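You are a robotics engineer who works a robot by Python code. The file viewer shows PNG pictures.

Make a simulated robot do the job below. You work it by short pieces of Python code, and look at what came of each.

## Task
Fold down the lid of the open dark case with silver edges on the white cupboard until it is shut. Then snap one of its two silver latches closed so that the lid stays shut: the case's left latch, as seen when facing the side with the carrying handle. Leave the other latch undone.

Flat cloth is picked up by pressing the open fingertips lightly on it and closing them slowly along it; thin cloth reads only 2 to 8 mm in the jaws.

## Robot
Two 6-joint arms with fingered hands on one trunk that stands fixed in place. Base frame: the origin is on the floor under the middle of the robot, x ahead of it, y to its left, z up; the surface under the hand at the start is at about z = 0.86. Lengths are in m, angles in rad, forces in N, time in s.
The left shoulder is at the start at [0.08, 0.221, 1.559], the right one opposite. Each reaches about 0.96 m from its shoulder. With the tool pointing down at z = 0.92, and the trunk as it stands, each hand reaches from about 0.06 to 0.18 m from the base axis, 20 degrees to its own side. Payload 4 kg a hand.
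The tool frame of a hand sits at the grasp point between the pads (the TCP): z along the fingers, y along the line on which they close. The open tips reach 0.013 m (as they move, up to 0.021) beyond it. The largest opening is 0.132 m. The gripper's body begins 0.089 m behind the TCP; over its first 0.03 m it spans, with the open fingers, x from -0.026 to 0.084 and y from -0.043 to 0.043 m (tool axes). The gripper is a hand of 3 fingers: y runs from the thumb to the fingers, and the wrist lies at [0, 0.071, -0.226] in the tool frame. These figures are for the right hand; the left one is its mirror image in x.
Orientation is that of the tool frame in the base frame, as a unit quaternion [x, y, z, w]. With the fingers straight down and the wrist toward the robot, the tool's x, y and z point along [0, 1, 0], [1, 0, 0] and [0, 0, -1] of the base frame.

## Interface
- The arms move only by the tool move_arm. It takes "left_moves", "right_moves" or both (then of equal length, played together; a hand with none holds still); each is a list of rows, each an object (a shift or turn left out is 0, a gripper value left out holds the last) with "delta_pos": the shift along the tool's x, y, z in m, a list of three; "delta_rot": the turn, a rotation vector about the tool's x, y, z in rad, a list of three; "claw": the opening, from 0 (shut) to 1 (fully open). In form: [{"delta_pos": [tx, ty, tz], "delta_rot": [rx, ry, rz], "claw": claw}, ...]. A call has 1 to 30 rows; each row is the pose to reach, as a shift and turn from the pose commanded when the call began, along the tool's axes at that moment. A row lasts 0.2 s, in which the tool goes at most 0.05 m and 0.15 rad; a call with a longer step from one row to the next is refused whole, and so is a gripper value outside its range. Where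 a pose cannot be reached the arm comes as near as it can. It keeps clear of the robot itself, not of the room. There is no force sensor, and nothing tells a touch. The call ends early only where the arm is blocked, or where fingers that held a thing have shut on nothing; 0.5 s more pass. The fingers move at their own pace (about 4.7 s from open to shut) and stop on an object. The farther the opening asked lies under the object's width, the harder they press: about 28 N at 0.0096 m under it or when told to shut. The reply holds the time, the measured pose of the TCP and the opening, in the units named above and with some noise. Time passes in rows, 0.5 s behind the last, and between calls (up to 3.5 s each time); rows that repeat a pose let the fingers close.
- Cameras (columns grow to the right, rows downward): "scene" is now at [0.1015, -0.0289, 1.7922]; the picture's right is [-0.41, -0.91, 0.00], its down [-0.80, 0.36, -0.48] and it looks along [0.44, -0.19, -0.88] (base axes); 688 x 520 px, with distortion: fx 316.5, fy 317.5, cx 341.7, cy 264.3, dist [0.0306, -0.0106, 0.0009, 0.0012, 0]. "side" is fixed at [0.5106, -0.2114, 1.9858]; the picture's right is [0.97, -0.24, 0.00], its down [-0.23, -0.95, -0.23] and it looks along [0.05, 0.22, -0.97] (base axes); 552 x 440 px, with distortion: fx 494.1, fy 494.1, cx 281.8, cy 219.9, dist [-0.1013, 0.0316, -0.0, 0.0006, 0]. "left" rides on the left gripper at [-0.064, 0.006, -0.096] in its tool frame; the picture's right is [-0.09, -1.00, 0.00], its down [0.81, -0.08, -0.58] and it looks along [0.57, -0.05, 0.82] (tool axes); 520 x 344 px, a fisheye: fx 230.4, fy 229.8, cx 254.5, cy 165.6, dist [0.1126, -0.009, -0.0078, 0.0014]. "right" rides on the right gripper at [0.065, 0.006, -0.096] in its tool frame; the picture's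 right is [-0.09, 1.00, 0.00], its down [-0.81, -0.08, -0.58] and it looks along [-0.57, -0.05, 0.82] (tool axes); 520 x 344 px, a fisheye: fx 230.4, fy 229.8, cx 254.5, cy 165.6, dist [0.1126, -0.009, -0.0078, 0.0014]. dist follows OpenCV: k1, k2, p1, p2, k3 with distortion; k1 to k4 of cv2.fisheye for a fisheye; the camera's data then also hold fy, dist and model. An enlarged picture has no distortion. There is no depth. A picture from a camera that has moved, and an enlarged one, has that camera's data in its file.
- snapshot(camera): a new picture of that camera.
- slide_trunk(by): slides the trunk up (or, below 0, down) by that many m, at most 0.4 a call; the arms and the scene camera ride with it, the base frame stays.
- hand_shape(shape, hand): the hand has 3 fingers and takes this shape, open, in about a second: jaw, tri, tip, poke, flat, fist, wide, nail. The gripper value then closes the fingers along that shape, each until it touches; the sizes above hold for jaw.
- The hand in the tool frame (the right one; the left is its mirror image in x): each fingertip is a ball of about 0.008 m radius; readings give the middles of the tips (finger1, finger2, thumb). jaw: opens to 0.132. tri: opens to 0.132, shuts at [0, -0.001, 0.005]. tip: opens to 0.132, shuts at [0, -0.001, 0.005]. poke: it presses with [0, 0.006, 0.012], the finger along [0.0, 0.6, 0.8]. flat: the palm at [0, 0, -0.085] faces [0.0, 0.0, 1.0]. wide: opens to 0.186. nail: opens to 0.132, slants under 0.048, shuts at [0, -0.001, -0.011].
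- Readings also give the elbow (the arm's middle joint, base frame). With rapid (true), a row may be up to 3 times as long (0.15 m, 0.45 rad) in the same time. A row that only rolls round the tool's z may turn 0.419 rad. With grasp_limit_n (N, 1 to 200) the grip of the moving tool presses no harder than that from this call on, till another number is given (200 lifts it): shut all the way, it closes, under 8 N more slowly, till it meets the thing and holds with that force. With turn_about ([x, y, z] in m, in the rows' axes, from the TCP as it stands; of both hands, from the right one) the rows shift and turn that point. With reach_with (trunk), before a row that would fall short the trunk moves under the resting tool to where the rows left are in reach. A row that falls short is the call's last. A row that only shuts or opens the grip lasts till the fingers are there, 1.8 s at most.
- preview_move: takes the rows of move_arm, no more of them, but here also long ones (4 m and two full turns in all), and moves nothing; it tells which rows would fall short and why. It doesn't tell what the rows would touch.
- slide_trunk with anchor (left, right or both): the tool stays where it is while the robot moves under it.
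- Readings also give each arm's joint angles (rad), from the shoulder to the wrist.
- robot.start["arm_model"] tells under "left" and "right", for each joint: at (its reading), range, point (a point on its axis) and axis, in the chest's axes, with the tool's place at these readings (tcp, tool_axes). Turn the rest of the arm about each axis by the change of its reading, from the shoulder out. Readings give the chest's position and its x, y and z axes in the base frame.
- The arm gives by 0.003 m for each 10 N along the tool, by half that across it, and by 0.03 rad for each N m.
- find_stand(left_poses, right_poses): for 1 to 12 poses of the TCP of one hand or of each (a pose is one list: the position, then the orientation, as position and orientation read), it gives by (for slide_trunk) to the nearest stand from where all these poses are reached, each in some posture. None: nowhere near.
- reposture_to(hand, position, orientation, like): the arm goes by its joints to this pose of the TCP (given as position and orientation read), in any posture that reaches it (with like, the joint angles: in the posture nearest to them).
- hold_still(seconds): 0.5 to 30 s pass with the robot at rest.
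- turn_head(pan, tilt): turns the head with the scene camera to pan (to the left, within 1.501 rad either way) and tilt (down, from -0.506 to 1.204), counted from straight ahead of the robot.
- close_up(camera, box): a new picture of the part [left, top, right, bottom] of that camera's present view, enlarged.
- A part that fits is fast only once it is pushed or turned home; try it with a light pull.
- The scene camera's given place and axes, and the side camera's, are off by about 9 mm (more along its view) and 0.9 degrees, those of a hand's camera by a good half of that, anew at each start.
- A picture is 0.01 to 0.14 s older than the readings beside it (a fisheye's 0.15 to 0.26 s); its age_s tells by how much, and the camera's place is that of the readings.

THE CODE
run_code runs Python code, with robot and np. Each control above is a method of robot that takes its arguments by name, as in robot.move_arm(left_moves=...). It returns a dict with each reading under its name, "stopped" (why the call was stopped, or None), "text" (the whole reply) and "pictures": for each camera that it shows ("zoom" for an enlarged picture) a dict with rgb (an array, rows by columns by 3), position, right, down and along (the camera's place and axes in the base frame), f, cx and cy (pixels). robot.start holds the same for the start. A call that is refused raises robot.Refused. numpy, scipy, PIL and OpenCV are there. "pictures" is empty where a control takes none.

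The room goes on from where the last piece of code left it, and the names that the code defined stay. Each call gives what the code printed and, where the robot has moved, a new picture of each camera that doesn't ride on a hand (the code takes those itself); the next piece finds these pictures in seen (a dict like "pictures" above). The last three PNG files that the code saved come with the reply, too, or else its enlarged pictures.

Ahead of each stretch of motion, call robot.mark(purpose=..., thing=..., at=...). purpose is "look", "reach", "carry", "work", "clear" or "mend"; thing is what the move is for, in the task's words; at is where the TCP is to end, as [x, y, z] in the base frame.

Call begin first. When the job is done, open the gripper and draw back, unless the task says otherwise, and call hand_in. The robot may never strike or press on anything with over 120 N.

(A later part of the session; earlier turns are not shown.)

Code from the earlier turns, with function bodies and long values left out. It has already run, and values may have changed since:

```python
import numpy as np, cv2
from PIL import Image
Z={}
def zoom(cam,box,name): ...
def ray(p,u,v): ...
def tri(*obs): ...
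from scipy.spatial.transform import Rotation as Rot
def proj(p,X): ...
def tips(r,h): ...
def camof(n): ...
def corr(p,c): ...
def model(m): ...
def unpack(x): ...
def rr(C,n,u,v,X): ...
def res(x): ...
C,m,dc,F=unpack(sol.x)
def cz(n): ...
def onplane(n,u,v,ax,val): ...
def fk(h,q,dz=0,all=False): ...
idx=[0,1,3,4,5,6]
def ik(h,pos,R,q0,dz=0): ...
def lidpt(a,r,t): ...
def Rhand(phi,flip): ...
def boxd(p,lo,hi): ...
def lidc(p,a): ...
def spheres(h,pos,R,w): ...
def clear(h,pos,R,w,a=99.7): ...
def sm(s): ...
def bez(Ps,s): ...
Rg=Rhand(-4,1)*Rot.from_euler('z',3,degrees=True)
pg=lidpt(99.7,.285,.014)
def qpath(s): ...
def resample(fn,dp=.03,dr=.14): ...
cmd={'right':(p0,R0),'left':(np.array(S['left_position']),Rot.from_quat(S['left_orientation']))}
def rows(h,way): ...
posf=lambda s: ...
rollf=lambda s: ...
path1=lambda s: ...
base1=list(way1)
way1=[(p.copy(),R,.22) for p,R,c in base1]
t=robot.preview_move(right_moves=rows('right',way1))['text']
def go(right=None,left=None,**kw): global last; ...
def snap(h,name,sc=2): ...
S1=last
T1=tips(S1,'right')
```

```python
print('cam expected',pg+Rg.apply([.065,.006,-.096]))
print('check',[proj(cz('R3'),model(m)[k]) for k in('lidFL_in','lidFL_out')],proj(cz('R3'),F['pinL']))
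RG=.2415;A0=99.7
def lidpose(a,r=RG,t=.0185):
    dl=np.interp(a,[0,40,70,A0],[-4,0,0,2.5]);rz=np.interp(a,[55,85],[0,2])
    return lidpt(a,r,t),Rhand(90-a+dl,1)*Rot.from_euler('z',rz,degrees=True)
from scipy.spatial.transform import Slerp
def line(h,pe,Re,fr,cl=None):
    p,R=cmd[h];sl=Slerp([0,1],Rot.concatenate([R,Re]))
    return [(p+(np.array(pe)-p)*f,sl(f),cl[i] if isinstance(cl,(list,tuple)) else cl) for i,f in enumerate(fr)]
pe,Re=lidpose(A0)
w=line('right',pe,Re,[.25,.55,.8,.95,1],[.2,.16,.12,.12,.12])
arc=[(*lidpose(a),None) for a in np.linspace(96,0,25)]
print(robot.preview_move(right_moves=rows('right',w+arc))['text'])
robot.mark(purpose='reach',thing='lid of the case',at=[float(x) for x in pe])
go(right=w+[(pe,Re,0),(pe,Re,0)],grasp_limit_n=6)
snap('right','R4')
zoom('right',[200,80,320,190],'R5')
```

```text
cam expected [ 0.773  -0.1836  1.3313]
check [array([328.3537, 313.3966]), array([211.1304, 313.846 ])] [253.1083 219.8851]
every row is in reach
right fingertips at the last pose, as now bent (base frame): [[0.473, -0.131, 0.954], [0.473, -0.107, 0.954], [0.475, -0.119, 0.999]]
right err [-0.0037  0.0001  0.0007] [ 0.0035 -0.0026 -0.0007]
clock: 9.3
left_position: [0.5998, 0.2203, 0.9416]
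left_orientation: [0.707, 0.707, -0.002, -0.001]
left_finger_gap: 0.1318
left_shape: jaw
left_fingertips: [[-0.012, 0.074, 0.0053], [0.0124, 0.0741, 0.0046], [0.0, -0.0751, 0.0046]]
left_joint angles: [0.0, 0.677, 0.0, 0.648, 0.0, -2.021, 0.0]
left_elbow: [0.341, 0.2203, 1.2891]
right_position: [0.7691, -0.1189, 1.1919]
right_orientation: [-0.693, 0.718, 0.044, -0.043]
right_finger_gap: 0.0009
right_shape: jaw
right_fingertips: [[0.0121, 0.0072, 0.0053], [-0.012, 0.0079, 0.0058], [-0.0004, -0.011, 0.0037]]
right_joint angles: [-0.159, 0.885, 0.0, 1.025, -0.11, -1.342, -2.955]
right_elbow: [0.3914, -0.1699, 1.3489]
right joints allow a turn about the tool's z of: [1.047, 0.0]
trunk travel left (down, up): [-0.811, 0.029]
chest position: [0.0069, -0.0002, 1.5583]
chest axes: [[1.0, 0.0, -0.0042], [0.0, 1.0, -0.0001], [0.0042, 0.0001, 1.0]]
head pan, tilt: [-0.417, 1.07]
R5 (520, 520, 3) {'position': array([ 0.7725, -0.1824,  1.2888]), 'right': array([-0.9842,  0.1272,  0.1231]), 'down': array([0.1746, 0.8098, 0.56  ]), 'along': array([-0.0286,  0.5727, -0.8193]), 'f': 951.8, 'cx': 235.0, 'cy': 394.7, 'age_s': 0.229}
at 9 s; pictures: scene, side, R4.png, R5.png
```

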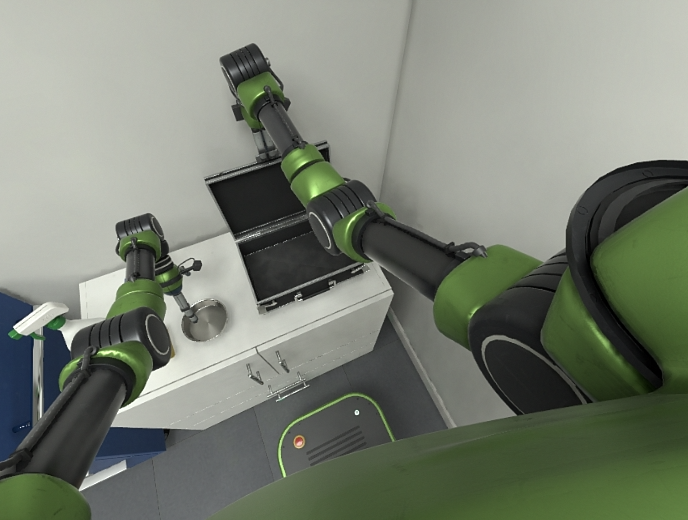

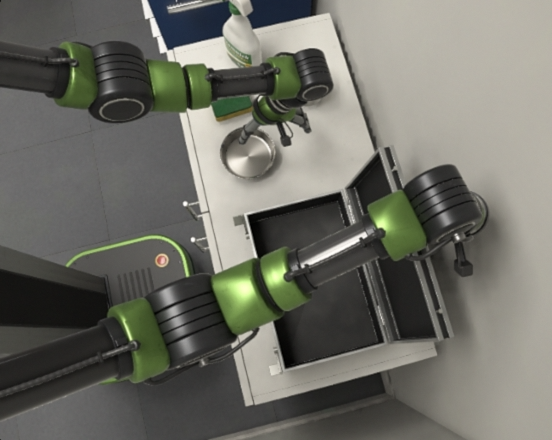

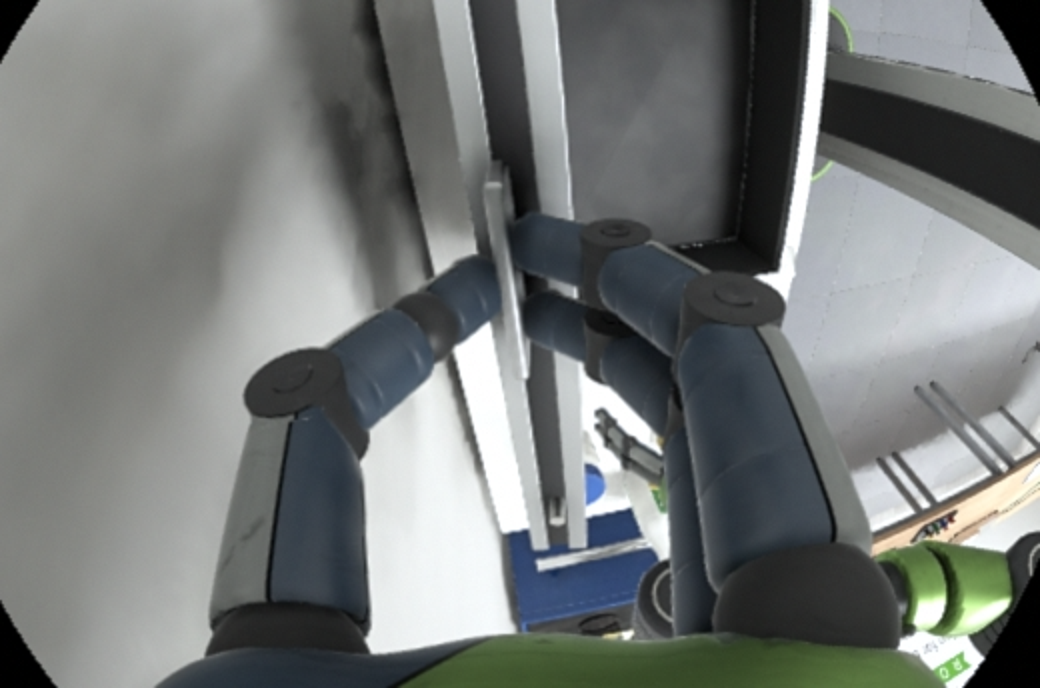

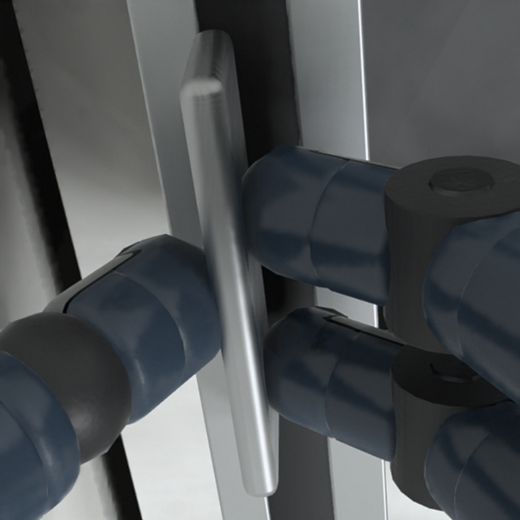

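```python
cmd['right']=(cmd['right'][0]+np.array([-.0025,0,.0005]),cmd['right'][1])
angs=[98,95.5,92,88,84,80,76,72,68,64,60.5,57.5,55]
robot.mark(purpose='work',thing='lid of the case',at=[float(x) for x in lidpose(0)[0]])
go(right=[(*lidpose(a),None) for a in angs])
snap('right','R6')
zoom('right',[200,80,320,190],'R7')
```

```text
right err [-0.0007 -0.0003  0.0014] [ 0.0027 -0.0013  0.0009]
clock: 12.4
left_position: [0.5993, 0.2203, 0.942]
left_orientation: [0.707, 0.707, -0.002, -0.001]
left_finger_gap: 0.1318
left_shape: jaw
left_fingertips: [[-0.012, 0.074, 0.0053], [0.0124, 0.0741, 0.0046], [0.0, -0.0751, 0.0046]]
left_joint angles: [0.0, 0.684, 0.0, 0.634, 0.0, -2.016, 0.0]
left_elbow: [0.3463, 0.222, 1.2928]
right_position: [0.5898, -0.1193, 1.1661]
right_orientation: [-0.674, 0.674, -0.212, 0.214]
right_finger_gap: 0.0015
right_shape: jaw
right_fingertips: [[0.012, 0.0082, 0.0054], [-0.012, 0.0079, 0.0058], [0.0, -0.0099, 0.0042]]
right_joint angles: [-0.307, -0.059, 0.0, 2.128, -0.414, -0.812, -2.765]
right_elbow: [0.0956, -0.214, 1.1837]
right joints allow a turn about the tool's z of: [1.92, 0.0]
trunk travel left (down, up): [-0.811, 0.029]
chest position: [0.0045, -0.0, 1.5583]
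chest axes: [[1.0, 0.0001, -0.0029], [-0.0001, 1.0, -0.0001], [0.0029, 0.0001, 1.0]]
head pan, tilt: [-0.417, 1.07]
R7 (520, 520, 3) {'position': array([ 0.53  , -0.1829,  1.2414]), 'right': array([-0.8152,  0.0946, -0.5713]), 'down': array([-0.268,  0.813,  0.517]), 'along': array([ 0.5134,  0.5746, -0.6374]), 'f': 951.8, 'cx': 235.0, 'cy': 394.7, 'age_s': 0.218}
at 12 s; pictures: scene, side, R6.png, R7.png
```

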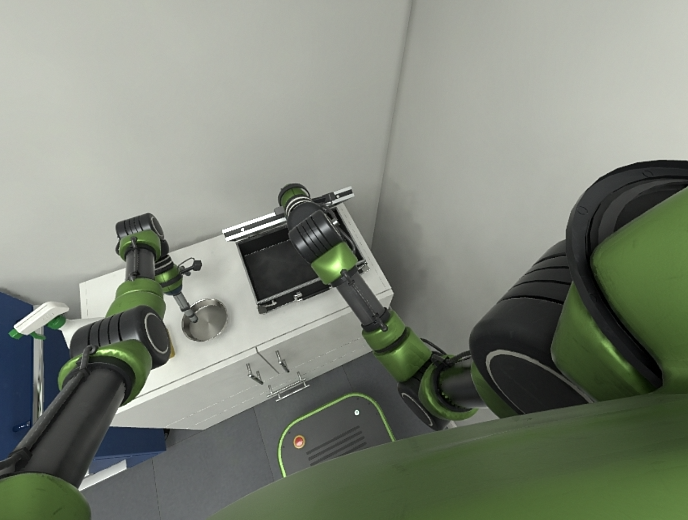

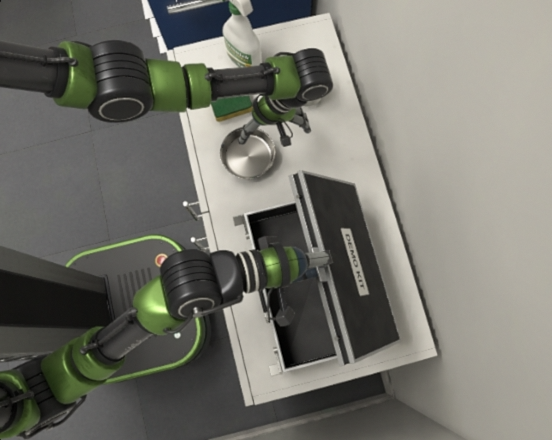

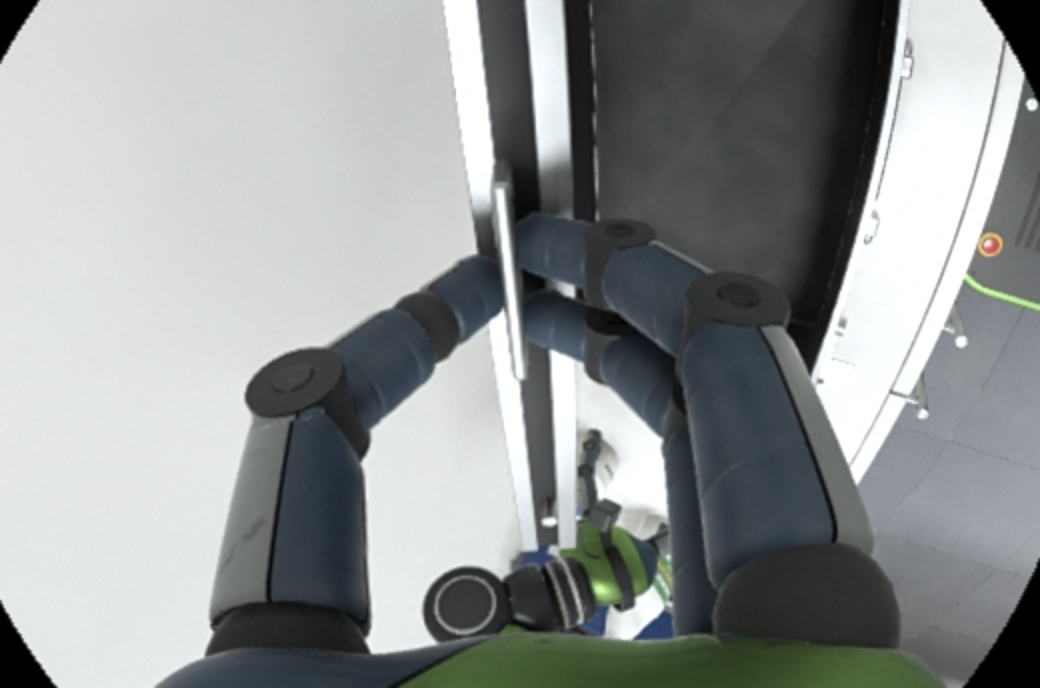

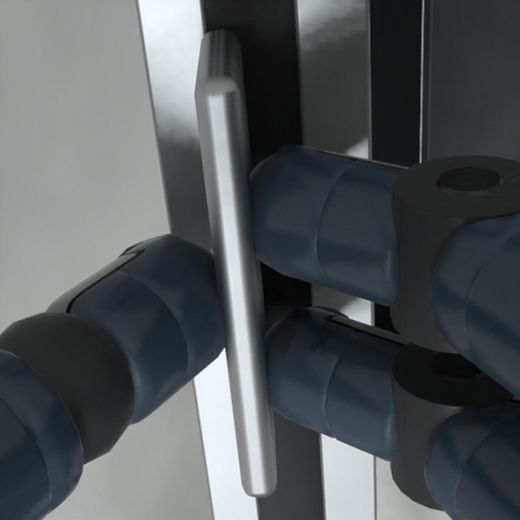

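```python
angs=[53,50.5,48,45.5,43,41,39,37,35,33,31,29,26.5,24,21,18,15,12,9,6.5,4.5,2.8,1.5,.6,0]
go(right=[(*lidpose(a,r=RG-.0005),None) for a in angs])
snap('right','R8')
zoom('scene',[245,280,305,325],'c2')
zoom('side',[215,195,285,251],'d2')
```

```text
right err [-0.0022 -0.0007  0.002 ] [-0.001  -0.0048 -0.001 ]
clock: 17.8
left_position: [0.5996, 0.2215, 0.9421]
left_orientation: [0.707, 0.707, -0.001, 0.0]
left_finger_gap: 0.1318
left_shape: jaw
left_fingertips: [[-0.012, 0.074, 0.0053], [0.0124, 0.0741, 0.0046], [0.0, -0.0751, 0.0046]]
left_joint angles: [0.0, 0.688, 0.0, 0.627, 0.0, -2.012, 0.0]
left_elbow: [0.3484, 0.2206, 1.2921]
right_position: [0.4707, -0.1197, 0.9768]
right_orientation: [-0.516, 0.516, -0.484, 0.483]
right_finger_gap: 0.0037
right_shape: jaw
right_fingertips: [[0.0124, 0.008, 0.0038], [-0.012, 0.0079, 0.0058], [0.0, -0.0099, 0.0042]]
right_joint angles: [-0.564, -0.192, 0.0, 1.005, -2.695, -1.484, -0.4]
right_elbow: [0.0519, -0.2381, 1.183]
right joints allow a turn about the tool's z of: [3.665, -0.175]
trunk travel left (down, up): [-0.811, 0.029]
chest position: [0.0027, 0.0003, 1.5588]
chest axes: [[1.0, 0.0, -0.002], [0.0, 1.0, -0.0003], [0.002, 0.0003, 1.0]]
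head pan, tilt: [-0.417, 1.07]
c2 (516, 688, 3) {'position': array([ 0.0988, -0.0284,  1.7924]), 'right': array([-0.4058, -0.914 ,  0.0011]), 'down': array([-0.8028,  0.3559, -0.4784]), 'along': array([ 0.4369, -0.195 , -0.8781]), 'f': 3637.9, 'cx': 1109.2, 'cy': -179.2, 'age_s': 0.035}
d2 (443, 552, 3) {'position': array([ 0.5106, -0.2114,  1.9858]), 'right': array([ 0.9714, -0.2375,  0.    ]), 'down': array([-0.2314, -0.9463, -0.2258]), 'along': array([ 0.0536,  0.2194, -0.9742]), 'f': 3889.2, 'cx': 526.8, 'cy': 197.0, 'age_s': 0.023}
at 18 s; pictures: scene, side, R8.png, c2.png, d2.png
```

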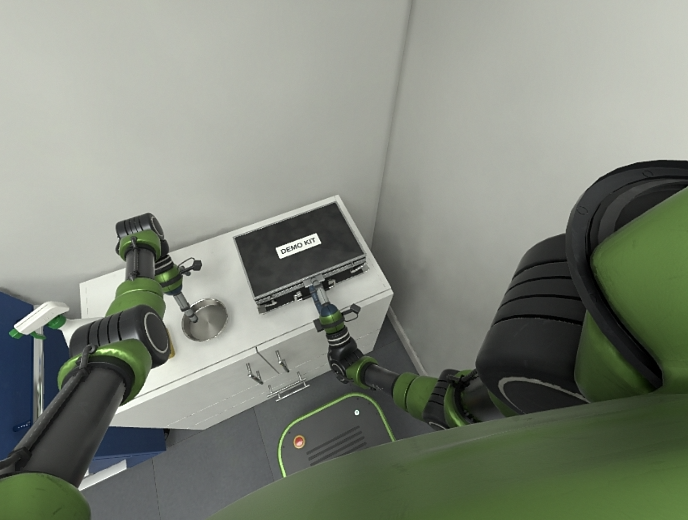

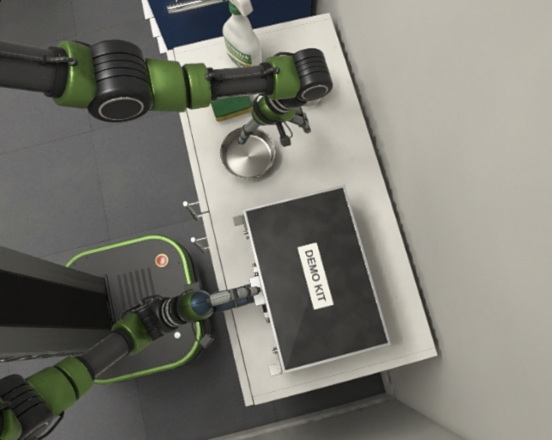

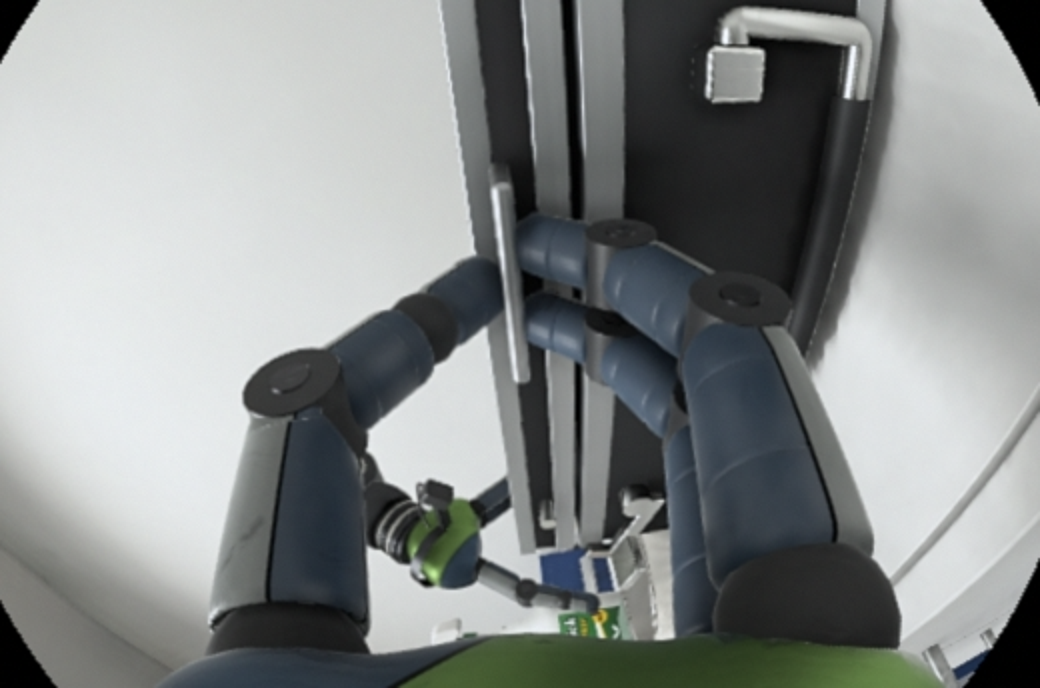

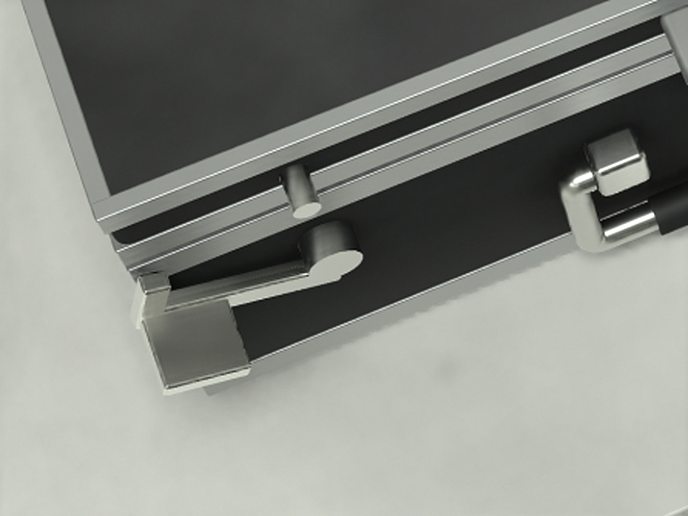

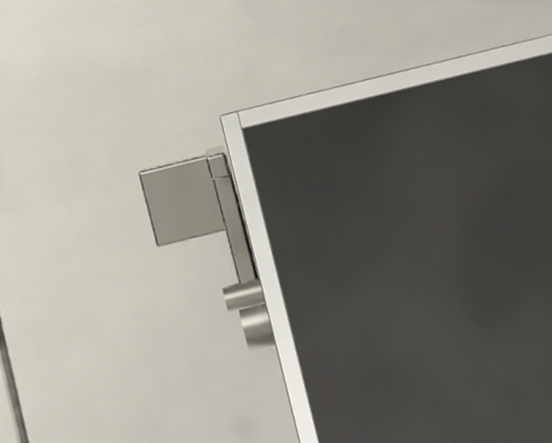

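```python
zoom('right',[255,230,345,310],'R9')
zoom('right',[220,10,320,110],'R10')
zoom('scene',[222,225,292,310],'w')
def ctri(*o):return tri(*[(cz(n),u,v) for n,u,v in o])
print('pin',ctri(('c2',307,209),('d2',224,300)),'pivot',ctri(('c2',335,264),('d2',243,330)),'lidcorner',ctri(('c2',97,220),('d2',220,116)))
print(ctri(('c2',165,388),('d2',139,172)),ctri(('c2',249,367),('d2',158,246)))
```

```text
R9 (520, 520, 3) {'position': array([ 0.3738, -0.1837,  0.9763]), 'right': array([-0.064 ,  0.0917, -0.9938]), 'down': array([-0.5695,  0.8144,  0.1119]), 'along': array([0.8195, 0.5731, 0.0001]), 'f': 1161.3, 'cx': -2.5, 'cy': -323.6, 'age_s': 0.217}
R10 (520, 520, 3) {'position': array([ 0.3738, -0.1837,  0.9763]), 'right': array([-0.064 ,  0.0917, -0.9938]), 'down': array([-0.5695,  0.8144,  0.1119]), 'along': array([0.8195, 0.5731, 0.0001]), 'f': 984.0, 'cx': 182.9, 'cy': 761.0, 'age_s': 0.217}
w (516, 688, 3) {'position': array([ 0.0988, -0.0284,  1.7924]), 'right': array([-0.4058, -0.914 ,  0.0011]), 'down': array([-0.8028,  0.3559, -0.4784]), 'along': array([ 0.4369, -0.195 , -0.8781]), 'f': 1928.9, 'cx': 858.9, 'cy': 238.5, 'age_s': 0.035}
pin (array([0.4796, 0.0055, 0.9731]), [0.0002, 0.0002]) pivot (array([0.4817, 0.0052, 0.9321]), [0.0006, 0.0006]) lidcorner (array([0.4903, 0.0508, 0.9875]), [0.0001, 0.0001])
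(array([0.4641, 0.0531, 0.9407]), [0.0001, 0.0001]) (array([0.4642, 0.0334, 0.9331]), [0.0002, 0.0002])
at 18 s; pictures: R9.png, R10.png, w.png
```

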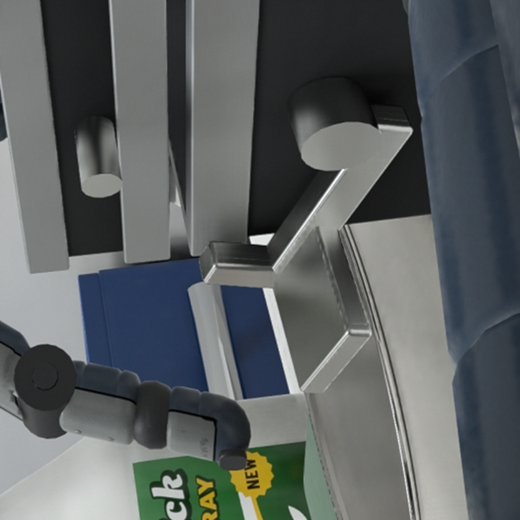

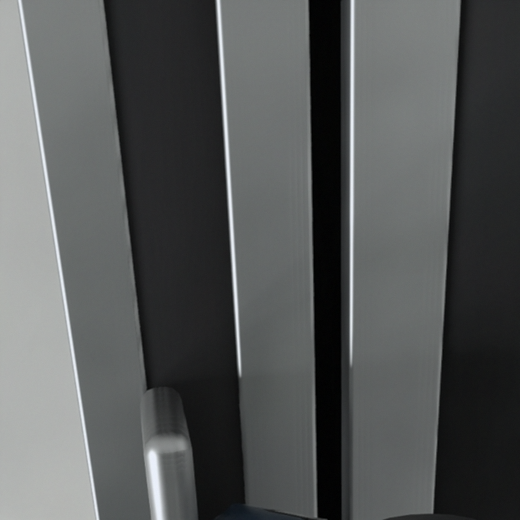

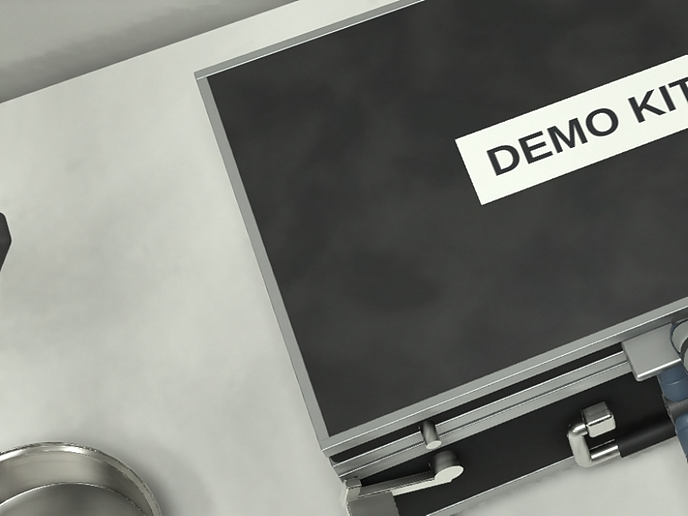

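```python
p,R=cmd['right']
pe=p+[.0005,0,-.004]
robot.mark(purpose='work',thing='lid of the case',at=[float(x) for x in pe])
go(right=line('right',pe,R,[.6,1]))
robot.mark(purpose='reach',thing='left latch',at=[.45,.065,.93])
last=robot.hand_shape(shape='poke',hand='left');print(last['text'])
zoom('right',[220,10,320,110],'R11')
snap('left','L1')
zoom('side',[225,85,325,165],'m2')
```

```text
right err [-0.0028 -0.0005  0.0022] [ 0.001  -0.0048  0.001 ]
clock: 18.6
left_position: [0.5995, 0.2213, 0.9423]
left_orientation: [0.707, 0.707, -0.001, 0.0]
left_finger_gap: 0.1318
left_shape: jaw
left_fingertips: [[-0.012, 0.074, 0.0053], [0.0124, 0.0741, 0.0046], [0.0, -0.0751, 0.0046]]
left_joint angles: [0.0, 0.688, 0.0, 0.623, 0.0, -2.011, 0.0]
left_elbow: [0.3496, 0.2214, 1.291]
right_position: [0.4706, -0.1195, 0.973]
right_orientation: [-0.516, 0.516, -0.483, 0.484]
right_finger_gap: 0.0039
right_shape: jaw
right_fingertips: [[0.011, 0.0067, 0.0039], [-0.0115, 0.0068, 0.0043], [-0.0002, -0.0109, 0.0036]]
right_joint angles: [-0.565, -0.18, 0.0, 0.979, -2.695, -1.499, -0.394]
right_elbow: [0.0545, -0.2381, 1.1852]
right joints allow a turn about the tool's z of: [3.665, -0.175]
trunk travel left (down, up): [-0.811, 0.029]
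chest position: [0.0022, 0.0001, 1.5589]
chest axes: [[1.0, -0.0001, -0.0017], [0.0001, 1.0, -0.0001], [0.0017, 0.0001, 1.0]]
head pan, tilt: [-0.417, 1.07]
clock: 20.2
left_position: [0.5995, 0.2213, 0.9423]
left_orientation: [0.707, 0.707, -0.001, 0.0]
left_finger_gap: 0.0002
left_shape: poke
left_fingertips: [[-0.0123, 0.0132, -0.0208], [0.0123, 0.0132, -0.0213], [0.0004, 0.0252, -0.0133]]
left_joint angles: [0.0, 0.689, 0.0, 0.623, 0.0, -2.011, 0.0]
left_elbow: [0.3496, 0.2214, 1.291]
right_position: [0.4707, -0.1195, 0.9729]
right_orientation: [-0.516, 0.516, -0.483, 0.484]
right_finger_gap: 0.0039
right_shape: jaw
right_fingertips: [[0.011, 0.0067, 0.0039], [-0.0115, 0.0068, 0.0043], [-0.0002, -0.0109, 0.0036]]
right_joint angles: [-0.565, -0.178, 0.0, 0.977, -2.695, -1.499, -0.394]
right_elbow: [0.0545, -0.2381, 1.1852]
trunk travel left (down, up): [-0.811, 0.029]
chest position: [0.0028, 0.0003, 1.5579]
chest axes: [[1.0, 0.0, -0.0017], [0.0, 1.0, -0.0001], [0.0017, 0.0001, 1.0]]
head pan, tilt: [-0.417, 1.07]
R11 (520, 520, 3) {'position': array([ 0.3749, -0.1832,  0.9742]), 'right': array([-0.0618,  0.0931, -0.9938]), 'down': array([-0.5688,  0.8149,  0.1117]), 'along': array([0.8202, 0.5721, 0.0025]), 'f': 984.0, 'cx': 182.9, 'cy': 761.0, 'age_s': 0.233}
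m2 (443, 552, 3) {'position': array([ 0.5106, -0.2114,  1.9858]), 'right': array([ 0.9714, -0.2375,  0.    ]), 'down': array([-0.2314, -0.9463, -0.2258]), 'along': array([ 0.0536,  0.2194, -0.9742]), 'f': 2696.5, 'cx': 313.8, 'cy': 742.8, 'age_s': 0.038}
at 20 s; pictures: scene, side, R11.png, L1.png, m2.png
```

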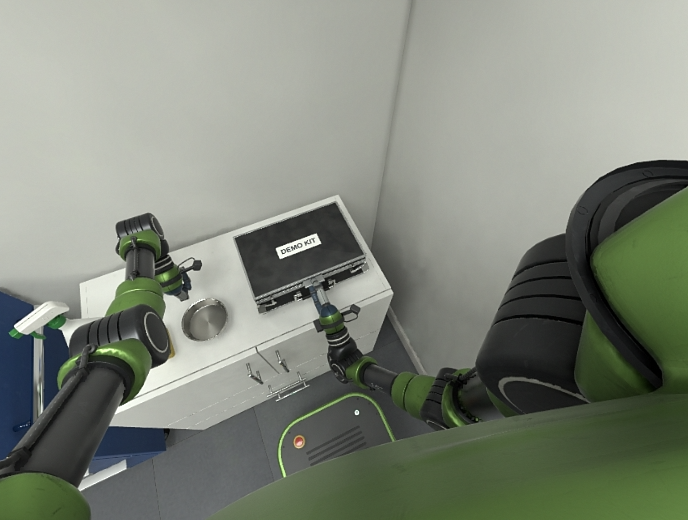

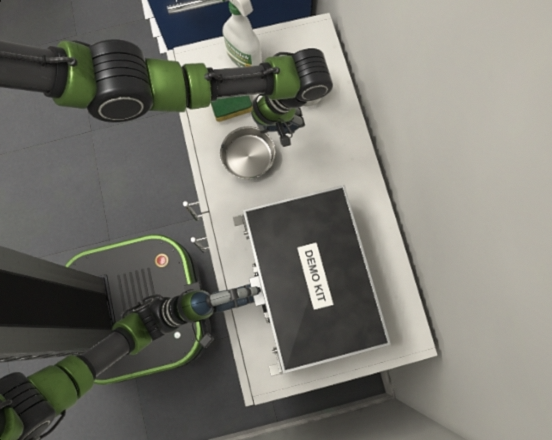

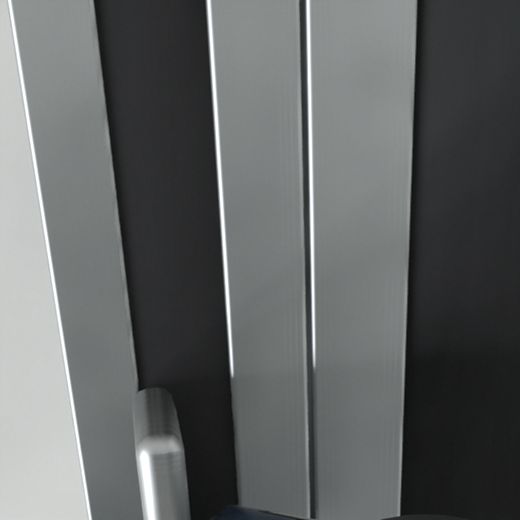

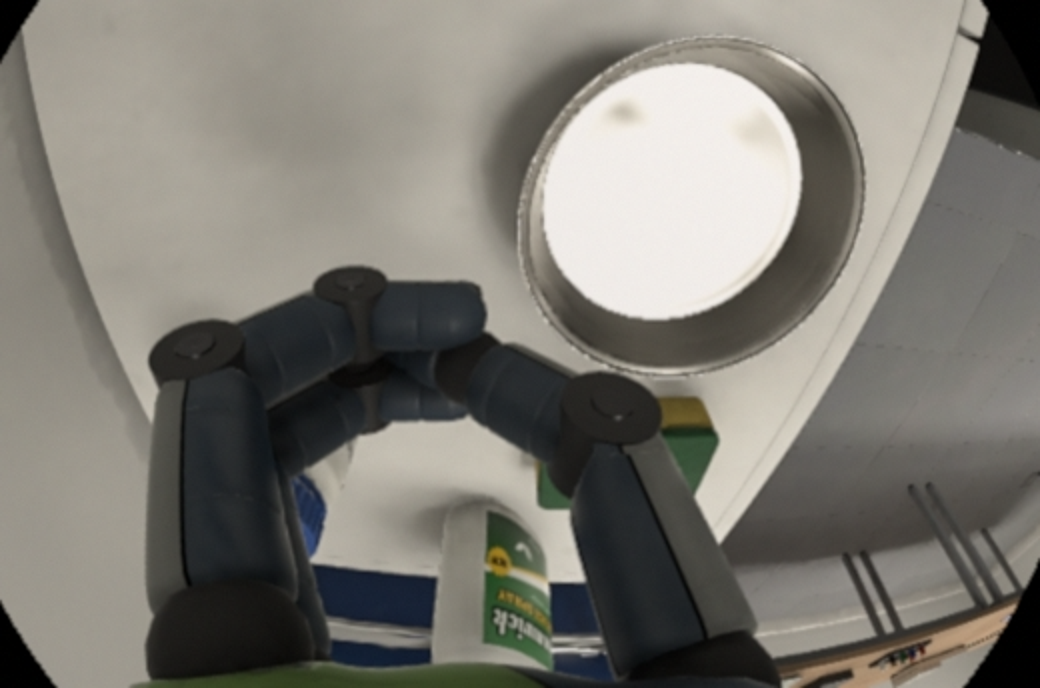

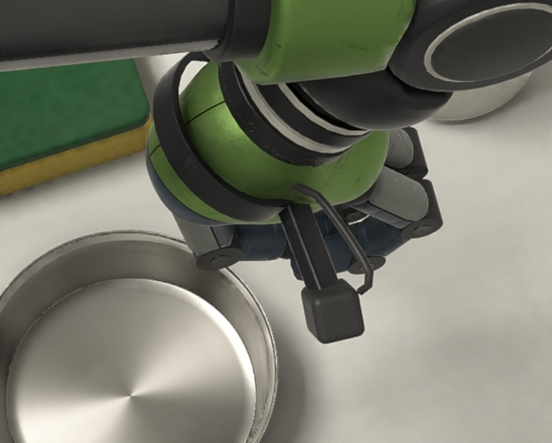

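```python
r=robot.snapshot(camera='left');print(r.keys(),r['text'])
snap('left','L2')
zoom('scene',[150,250,220,310],'l2')
zoom('right',[180,230,300,320],'R12')
print(robot.preview_move(left_moves=[{'delta_pos':[0,0,0]}])['text'])
```

```text
dict_keys(['stopped', 'text', 'taken', 'pictures']) taken
l2 (516, 688, 3) {'position': array([ 0.0981, -0.0288,  1.7924]), 'right': array([-0.4058, -0.9139,  0.0007]), 'down': array([-0.8026,  0.356 , -0.4786]), 'along': array([ 0.4372, -0.1948, -0.878 ]), 'f': 2739.5, 'cx': 1692.1, 'cy': 123.3, 'age_s': 0.051}
R12 (520, 520, 3) {'position': array([ 0.3749, -0.1832,  0.9742]), 'right': array([-0.0618,  0.0931, -0.9938]), 'down': array([-0.5688,  0.8149,  0.1117]), 'along': array([0.8202, 0.5721, 0.0025]), 'f': 875.7, 'cx': 324.9, 'cy': -202.7, 'age_s': 0.233}
every row is in reach
left fingertips at the last pose, as now bent (base frame): [[0.611, 0.209, 0.964], [0.611, 0.233, 0.964], [0.623, 0.221, 0.956]]
at 20 s; pictures: scene, side, L2.png, l2.png, R12.png
```

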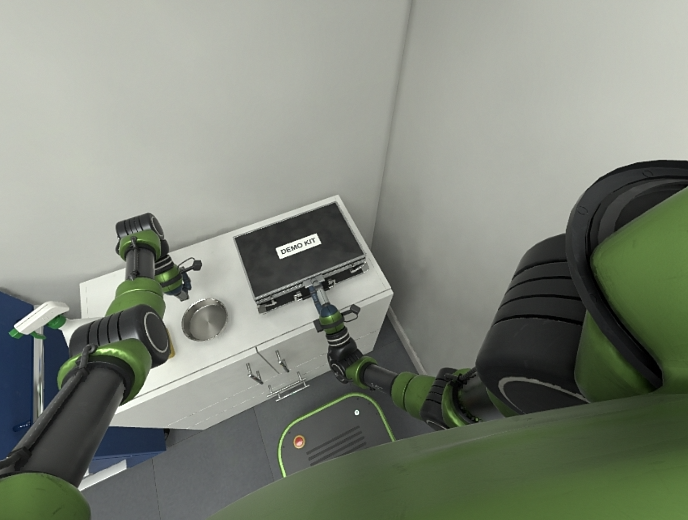

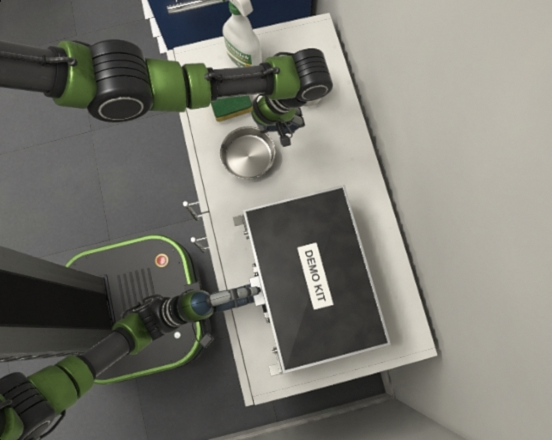

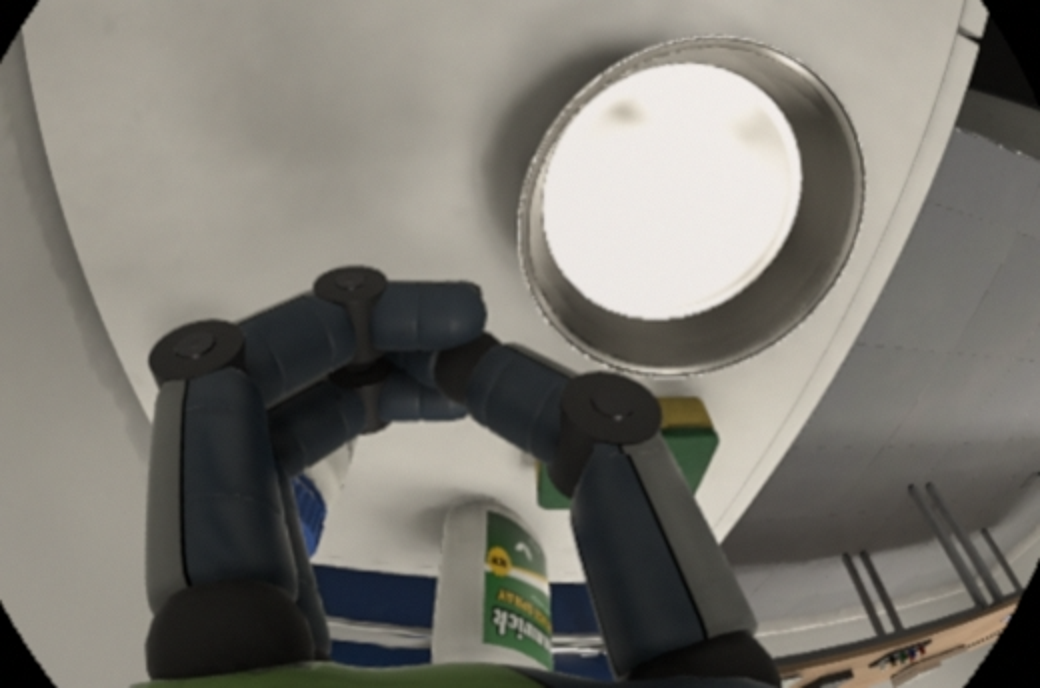

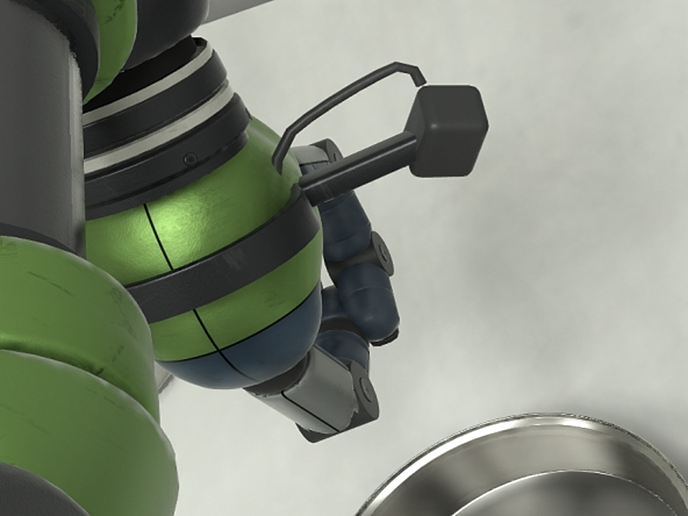

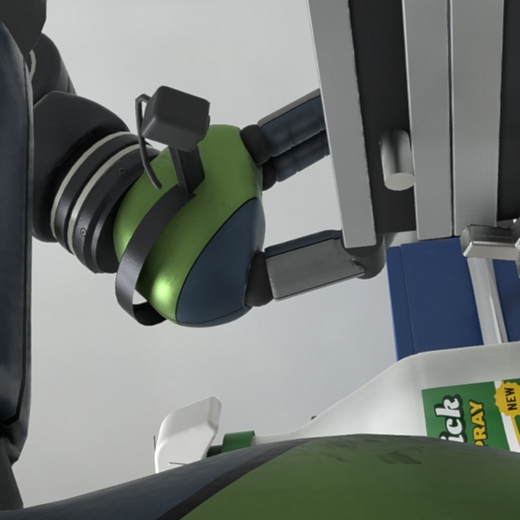

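```python
cmd['left']=(np.array([.5996,.2208,.942]),Rot.from_quat([.707,.707,-.001,0]))
Rl=Rot.from_euler('z',-35,degrees=True)*Rhand(75,0)
pl0=cmd['left'][0];pmid=np.array([.455,.105,1.0])
def pathL(s):
    pos=bez([pl0,[.635,.22,.975],[.52,.17,1.03],pmid],s)
    return pos,Rot.from_euler('z',float(bez([0,-3,-24,-35],s)),degrees=True)*Rhand(float(bez([0,45,66,75],s)),0)
wayL=[];q=last['left_joint angles']
for s in resample(pathL):
    pos,R=pathL(s);q,e,mg=ik('left',pos,R,q);wayL.append((pos,R,1.0))
    print(pos,q[idx].round(2),round(mg,3),clear('left',pos,R,.06,a=0).round(3),fk('left',q,all=True)[2][5])
print(robot.preview_move(left_moves=rows('left',wayL))['text'])
print('spray',ctri(('s',175,238),('r',216,20)))
```

```text
[0.6043 0.2202 0.948 ] [-0.    0.55  0.9  -0.01 -2.02 -0.01] -0.01 [0.098 0.245 0.117 0.157] [0.6444 0.2197 1.1809]
[0.6062 0.2184 0.9547] [-0.    0.44  1.11 -0.01 -1.99 -0.03] 0.022 [0.1   0.241 0.12  0.187] [0.6152 0.2182 1.1909]
[0.605  0.2155 0.962 ] [-0.01  0.34  1.29 -0.02 -1.93 -0.06] 0.081 [0.101 0.236 0.121 0.206] [0.5831 0.2168 1.1974]
[0.6005 0.211  0.97  ] [-0.01  0.24  1.44 -0.02 -1.85 -0.09] 0.159 [0.102 0.23  0.122 0.212] [0.5487 0.2159 1.2005]
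[0.5924 0.205  0.9783] [-0.01  0.14  1.57 -0.01 -1.75 -0.13] 0.255 [0.101 0.225 0.122 0.221] [0.5125 0.2161 1.2004]
[0.5805 0.197  0.9867] [-0.01  0.04  1.68  0.01 -1.64 -0.18] 0.365 [0.1   0.222 0.121 0.235] [0.4752 0.2174 1.1973]
[0.5646 0.1867 0.9948] [-0.   -0.07  1.78  0.05 -1.52 -0.25] 0.486 [0.1   0.22  0.121 0.253] [0.4374 0.2198 1.1913]
[0.5445 0.1738 1.002 ] [ 0.01 -0.17  1.85  0.1  -1.39 -0.34] 0.615 [0.102 0.218 0.116 0.276] [0.4    0.2228 1.1825]
[0.5212 0.1583 1.007 ] [ 0.02 -0.26  1.9   0.17 -1.27 -0.44] 0.669 [0.092 0.22  0.102 0.302] [0.3648 0.2254 1.1711]
[0.4979 0.1416 1.0087] [ 0.02 -0.33  1.92  0.25 -1.16 -0.55] 0.647 [0.08  0.21  0.085 0.327] [0.3356 0.2262 1.1582]
[0.4756 0.1238 1.0065] [ 0.02 -0.39  1.92  0.33 -1.06 -0.66] 0.648 [0.067 0.192 0.068 0.352] [0.3113 0.2244 1.1435]
[0.455 0.105 1.   ] [-0.   -0.44  1.9   0.41 -0.98 -0.75] 0.669 [0.057 0.173 0.056 0.374] [0.2915 0.2195 1.1266]
left hand would fall short: row 1, 2, 3, 4 (row 1: joint 5 at its end (1 is at the shoulder); short by 0.007 m and 0.105 rad; another posture of the arm reaches the last pose; with reach_with the robot looks for a place from which the rows are in reach)
left fingertips at the last pose, as now bent (base frame): [[0.433, 0.105, 1.019], [0.447, 0.124, 1.019], [0.449, 0.108, 1.028]]
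spray (array([0.5753, 0.4631, 1.0774]), [0.0004, 0.0004])
at 20 s; pictures: scene, side
```

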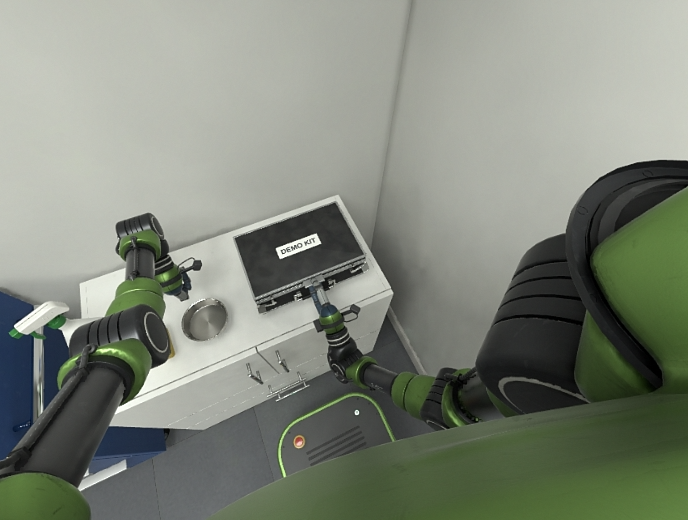

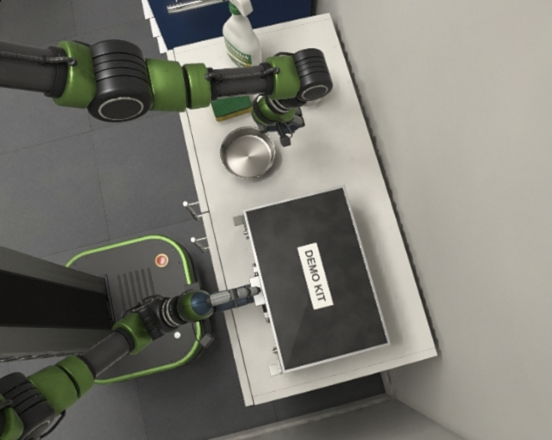

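```python
pmid=np.array([.445,.095,.98])
def pathL(s):
    pos=bez([pl0,[.665,.22,.945],[.50,.17,.995],pmid],s)
    return pos,Rot.from_euler('z',float(bez([0,-3,-24,-35],s)),degrees=True)*Rhand(float(bez([0,45,66,75],s)),0)
wayL=[];q=last['left_joint angles']
for s in resample(pathL):
    pos,R=pathL(s);q,e,mg=ik('left',pos,R,q);wayL.append((pos,R,1.0))
    print(pos,q[idx].round(2),round(mg,3),clear('left',pos,R,.06,a=0).round(3),(spheres('left',pos,R,.06)[0][:,2]-.014).min().round(3))
t=robot.preview_move(left_moves=rows('left',wayL))['text'];print(t)
if t.startswith('every'):
    robot.mark(purpose='reach',thing='left latch',at=[float(x) for x in pmid])
    go(left=wayL);snap('left','L3')
```

```text
[0.609  0.2201 0.943 ] [-0.    0.57  0.85 -0.01 -1.98 -0.01] 0.022 [0.095 0.246 0.113 0.154] 0.916
[0.614  0.2183 0.9451] [-0.    0.46  1.05 -0.01 -1.93 -0.03] 0.073 [0.094 0.24  0.112 0.181] 0.913
[0.6142 0.215  0.9482] [-0.01  0.36  1.22 -0.02 -1.86 -0.06] 0.146 [0.092 0.233 0.11  0.197] 0.912
[0.6092 0.2101 0.9523] [-0.01  0.25  1.36 -0.01 -1.77 -0.09] 0.236 [0.089 0.225 0.108 0.203] 0.912
[0.5989 0.2033 0.9573] [-0.01  0.14  1.5  -0.   -1.66 -0.14] 0.343 [0.086 0.218 0.105 0.215] 0.913
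[0.583  0.1943 0.9631] [-0.01  0.03  1.61  0.02 -1.54 -0.19] 0.464 [0.082 0.212 0.101 0.233] 0.916
[0.5616 0.1825 0.9693] [-0.   -0.08  1.71  0.06 -1.41 -0.27] 0.595 [0.083 0.209 0.1   0.257] 0.92
[0.5365 0.1682 0.9751] [ 0.   -0.19  1.78  0.11 -1.28 -0.36] 0.725 [0.089 0.208 0.098 0.285] 0.924
[0.5115 0.1529 0.9795] [ 0.01 -0.28  1.83  0.18 -1.17 -0.46] 0.737 [0.075 0.21  0.087 0.312] 0.928
[0.4874 0.136  0.9822] [ 0.   -0.35  1.85  0.25 -1.07 -0.56] 0.712 [0.061 0.198 0.076 0.338] 0.93
[0.4647 0.1169 0.9827] [-0.01 -0.41  1.86  0.33 -0.98 -0.65] 0.707 [0.048 0.18  0.064 0.363] 0.93
[0.445 0.095 0.98 ] [-0.05 -0.45  1.84  0.4  -0.9  -0.73] 0.703 [0.045 0.159 0.055 0.384] 0.927
every row is in reach
left fingertips at the last pose, as now bent (base frame): [[0.423, 0.095, 0.999], [0.437, 0.114, 0.999], [0.439, 0.098, 1.008]]
left err [-0.0019 -0.0004  0.0019] [ 0.0025 -0.0008  0.0009]
clock: 23.2
left_position: [0.4431, 0.0946, 0.9819]
left_orientation: [0.704, 0.366, 0.282, 0.539]
left_finger_gap: 0.0002
left_shape: poke
left_fingertips: [[-0.0124, 0.014, -0.0239], [0.0122, 0.0129, -0.0242], [-0.0001, 0.0249, -0.0176]]
left_joint angles: [-0.059, -0.454, 0.0, 1.852, 0.393, -0.897, -0.721]
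left_elbow: [-0.0491, 0.2291, 1.2041]
right_position: [0.4703, -0.1196, 0.9729]
right_orientation: [-0.516, 0.516, -0.484, 0.484]
right_finger_gap: 0.0028
right_shape: jaw
right_fingertips: [[0.0119, 0.0068, 0.0042], [-0.0124, 0.0069, 0.005], [-0.0002, -0.0109, 0.0036]]
right_joint angles: [-0.564, -0.176, 0.0, 0.976, -2.695, -1.496, -0.394]
right_elbow: [0.0554, -0.235, 1.1838]
left joints allow a turn about the tool's z of: [2.269, -3.491]
trunk travel left (down, up): [-0.811, 0.029]
chest position: [0.0004, 0.001, 1.5582]
chest axes: [[1.0, 0.0, -0.0002], [0.0, 1.0, -0.0001], [0.0002, 0.0001, 1.0]]
head pan, tilt: [-0.417, 1.07]
at 23 s; pictures: scene, side, L3.png
```

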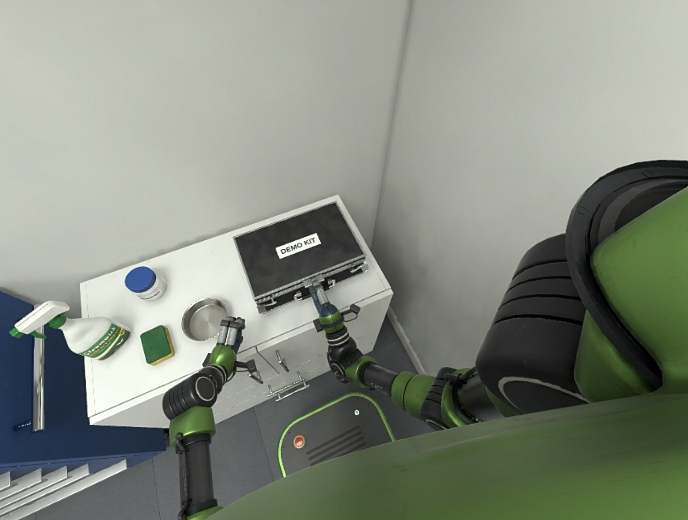

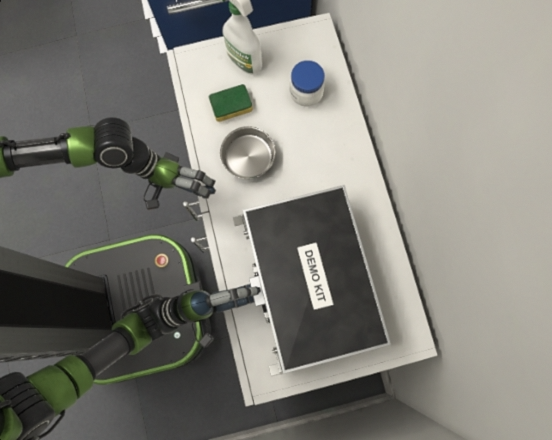

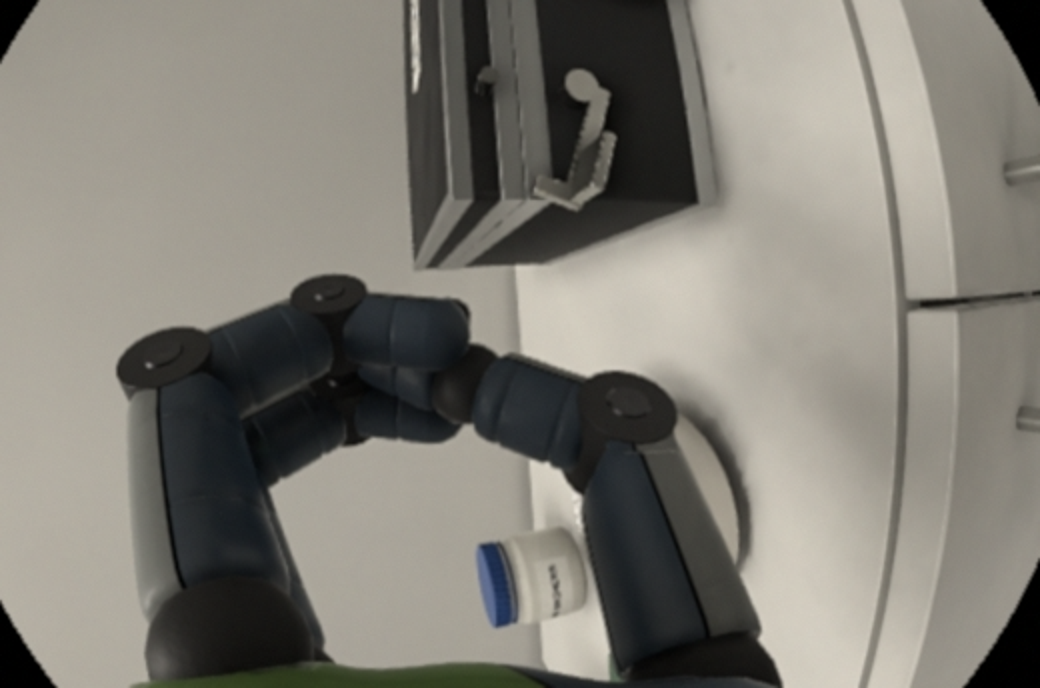

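```python
robot.mark(purpose='mend',thing='left latch',at=[float(x) for x in pmid])
last=robot.hand_shape(shape='jaw',hand='left');print(last['text']);S2=last
snap('left','L4')
zoom('left',[215,10,345,125],'L5')
zoom('side',[170,165,280,253],'d3')
```

```text
clock: 24.1
left_position: [0.4431, 0.0942, 0.9814]
left_orientation: [0.703, 0.366, 0.282, 0.54]
left_finger_gap: 0.132
left_shape: jaw
left_fingertips: [[-0.012, 0.072, 0.0066], [0.0123, 0.0721, 0.0058], [0.0007, -0.0712, 0.0066]]
left_joint angles: [-0.059, -0.454, 0.0, 1.85, 0.393, -0.897, -0.721]
left_elbow: [-0.0491, 0.2291, 1.2041]
right_position: [0.4703, -0.1195, 0.9729]
right_orientation: [-0.516, 0.516, -0.484, 0.484]
right_finger_gap: 0.0027
right_shape: jaw
right_fingertips: [[0.0119, 0.0068, 0.0042], [-0.0124, 0.0069, 0.005], [-0.0002, -0.0109, 0.0036]]
right_joint angles: [-0.564, -0.178, 0.0, 0.977, -2.695, -1.496, -0.394]
right_elbow: [0.0554, -0.235, 1.1838]
trunk travel left (down, up): [-0.811, 0.029]
chest position: [0.0004, 0.001, 1.5581]
chest axes: [[1.0, 0.0, -0.0002], [0.0, 1.0, -0.0001], [0.0002, 0.0001, 1.0]]
head pan, tilt: [-0.417, 1.07]
L5 (520, 520, 3) {'position': array([0.3317, 0.0951, 1.0108]), 'right': array([-0.2653,  0.0736, -0.9613]), 'down': array([-0.0025,  0.997 ,  0.077 ]), 'along': array([ 0.9642,  0.0228, -0.2643]), 'f': 798.8, 'cx': 154.0, 'cy': 646.5, 'age_s': 0.204}
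d3 (443, 552, 3) {'position': array([ 0.5106, -0.2114,  1.9858]), 'right': array([ 0.9714, -0.2375,  0.    ]), 'down': array([-0.2314, -0.9463, -0.2258]), 'along': array([ 0.0536,  0.2194, -0.9742]), 'f': 2461.8, 'cx': 560.9, 'cy': 276.1, 'age_s': 0.021}
at 24 s; pictures: scene, side, L4.png, L5.png, d3.png
```

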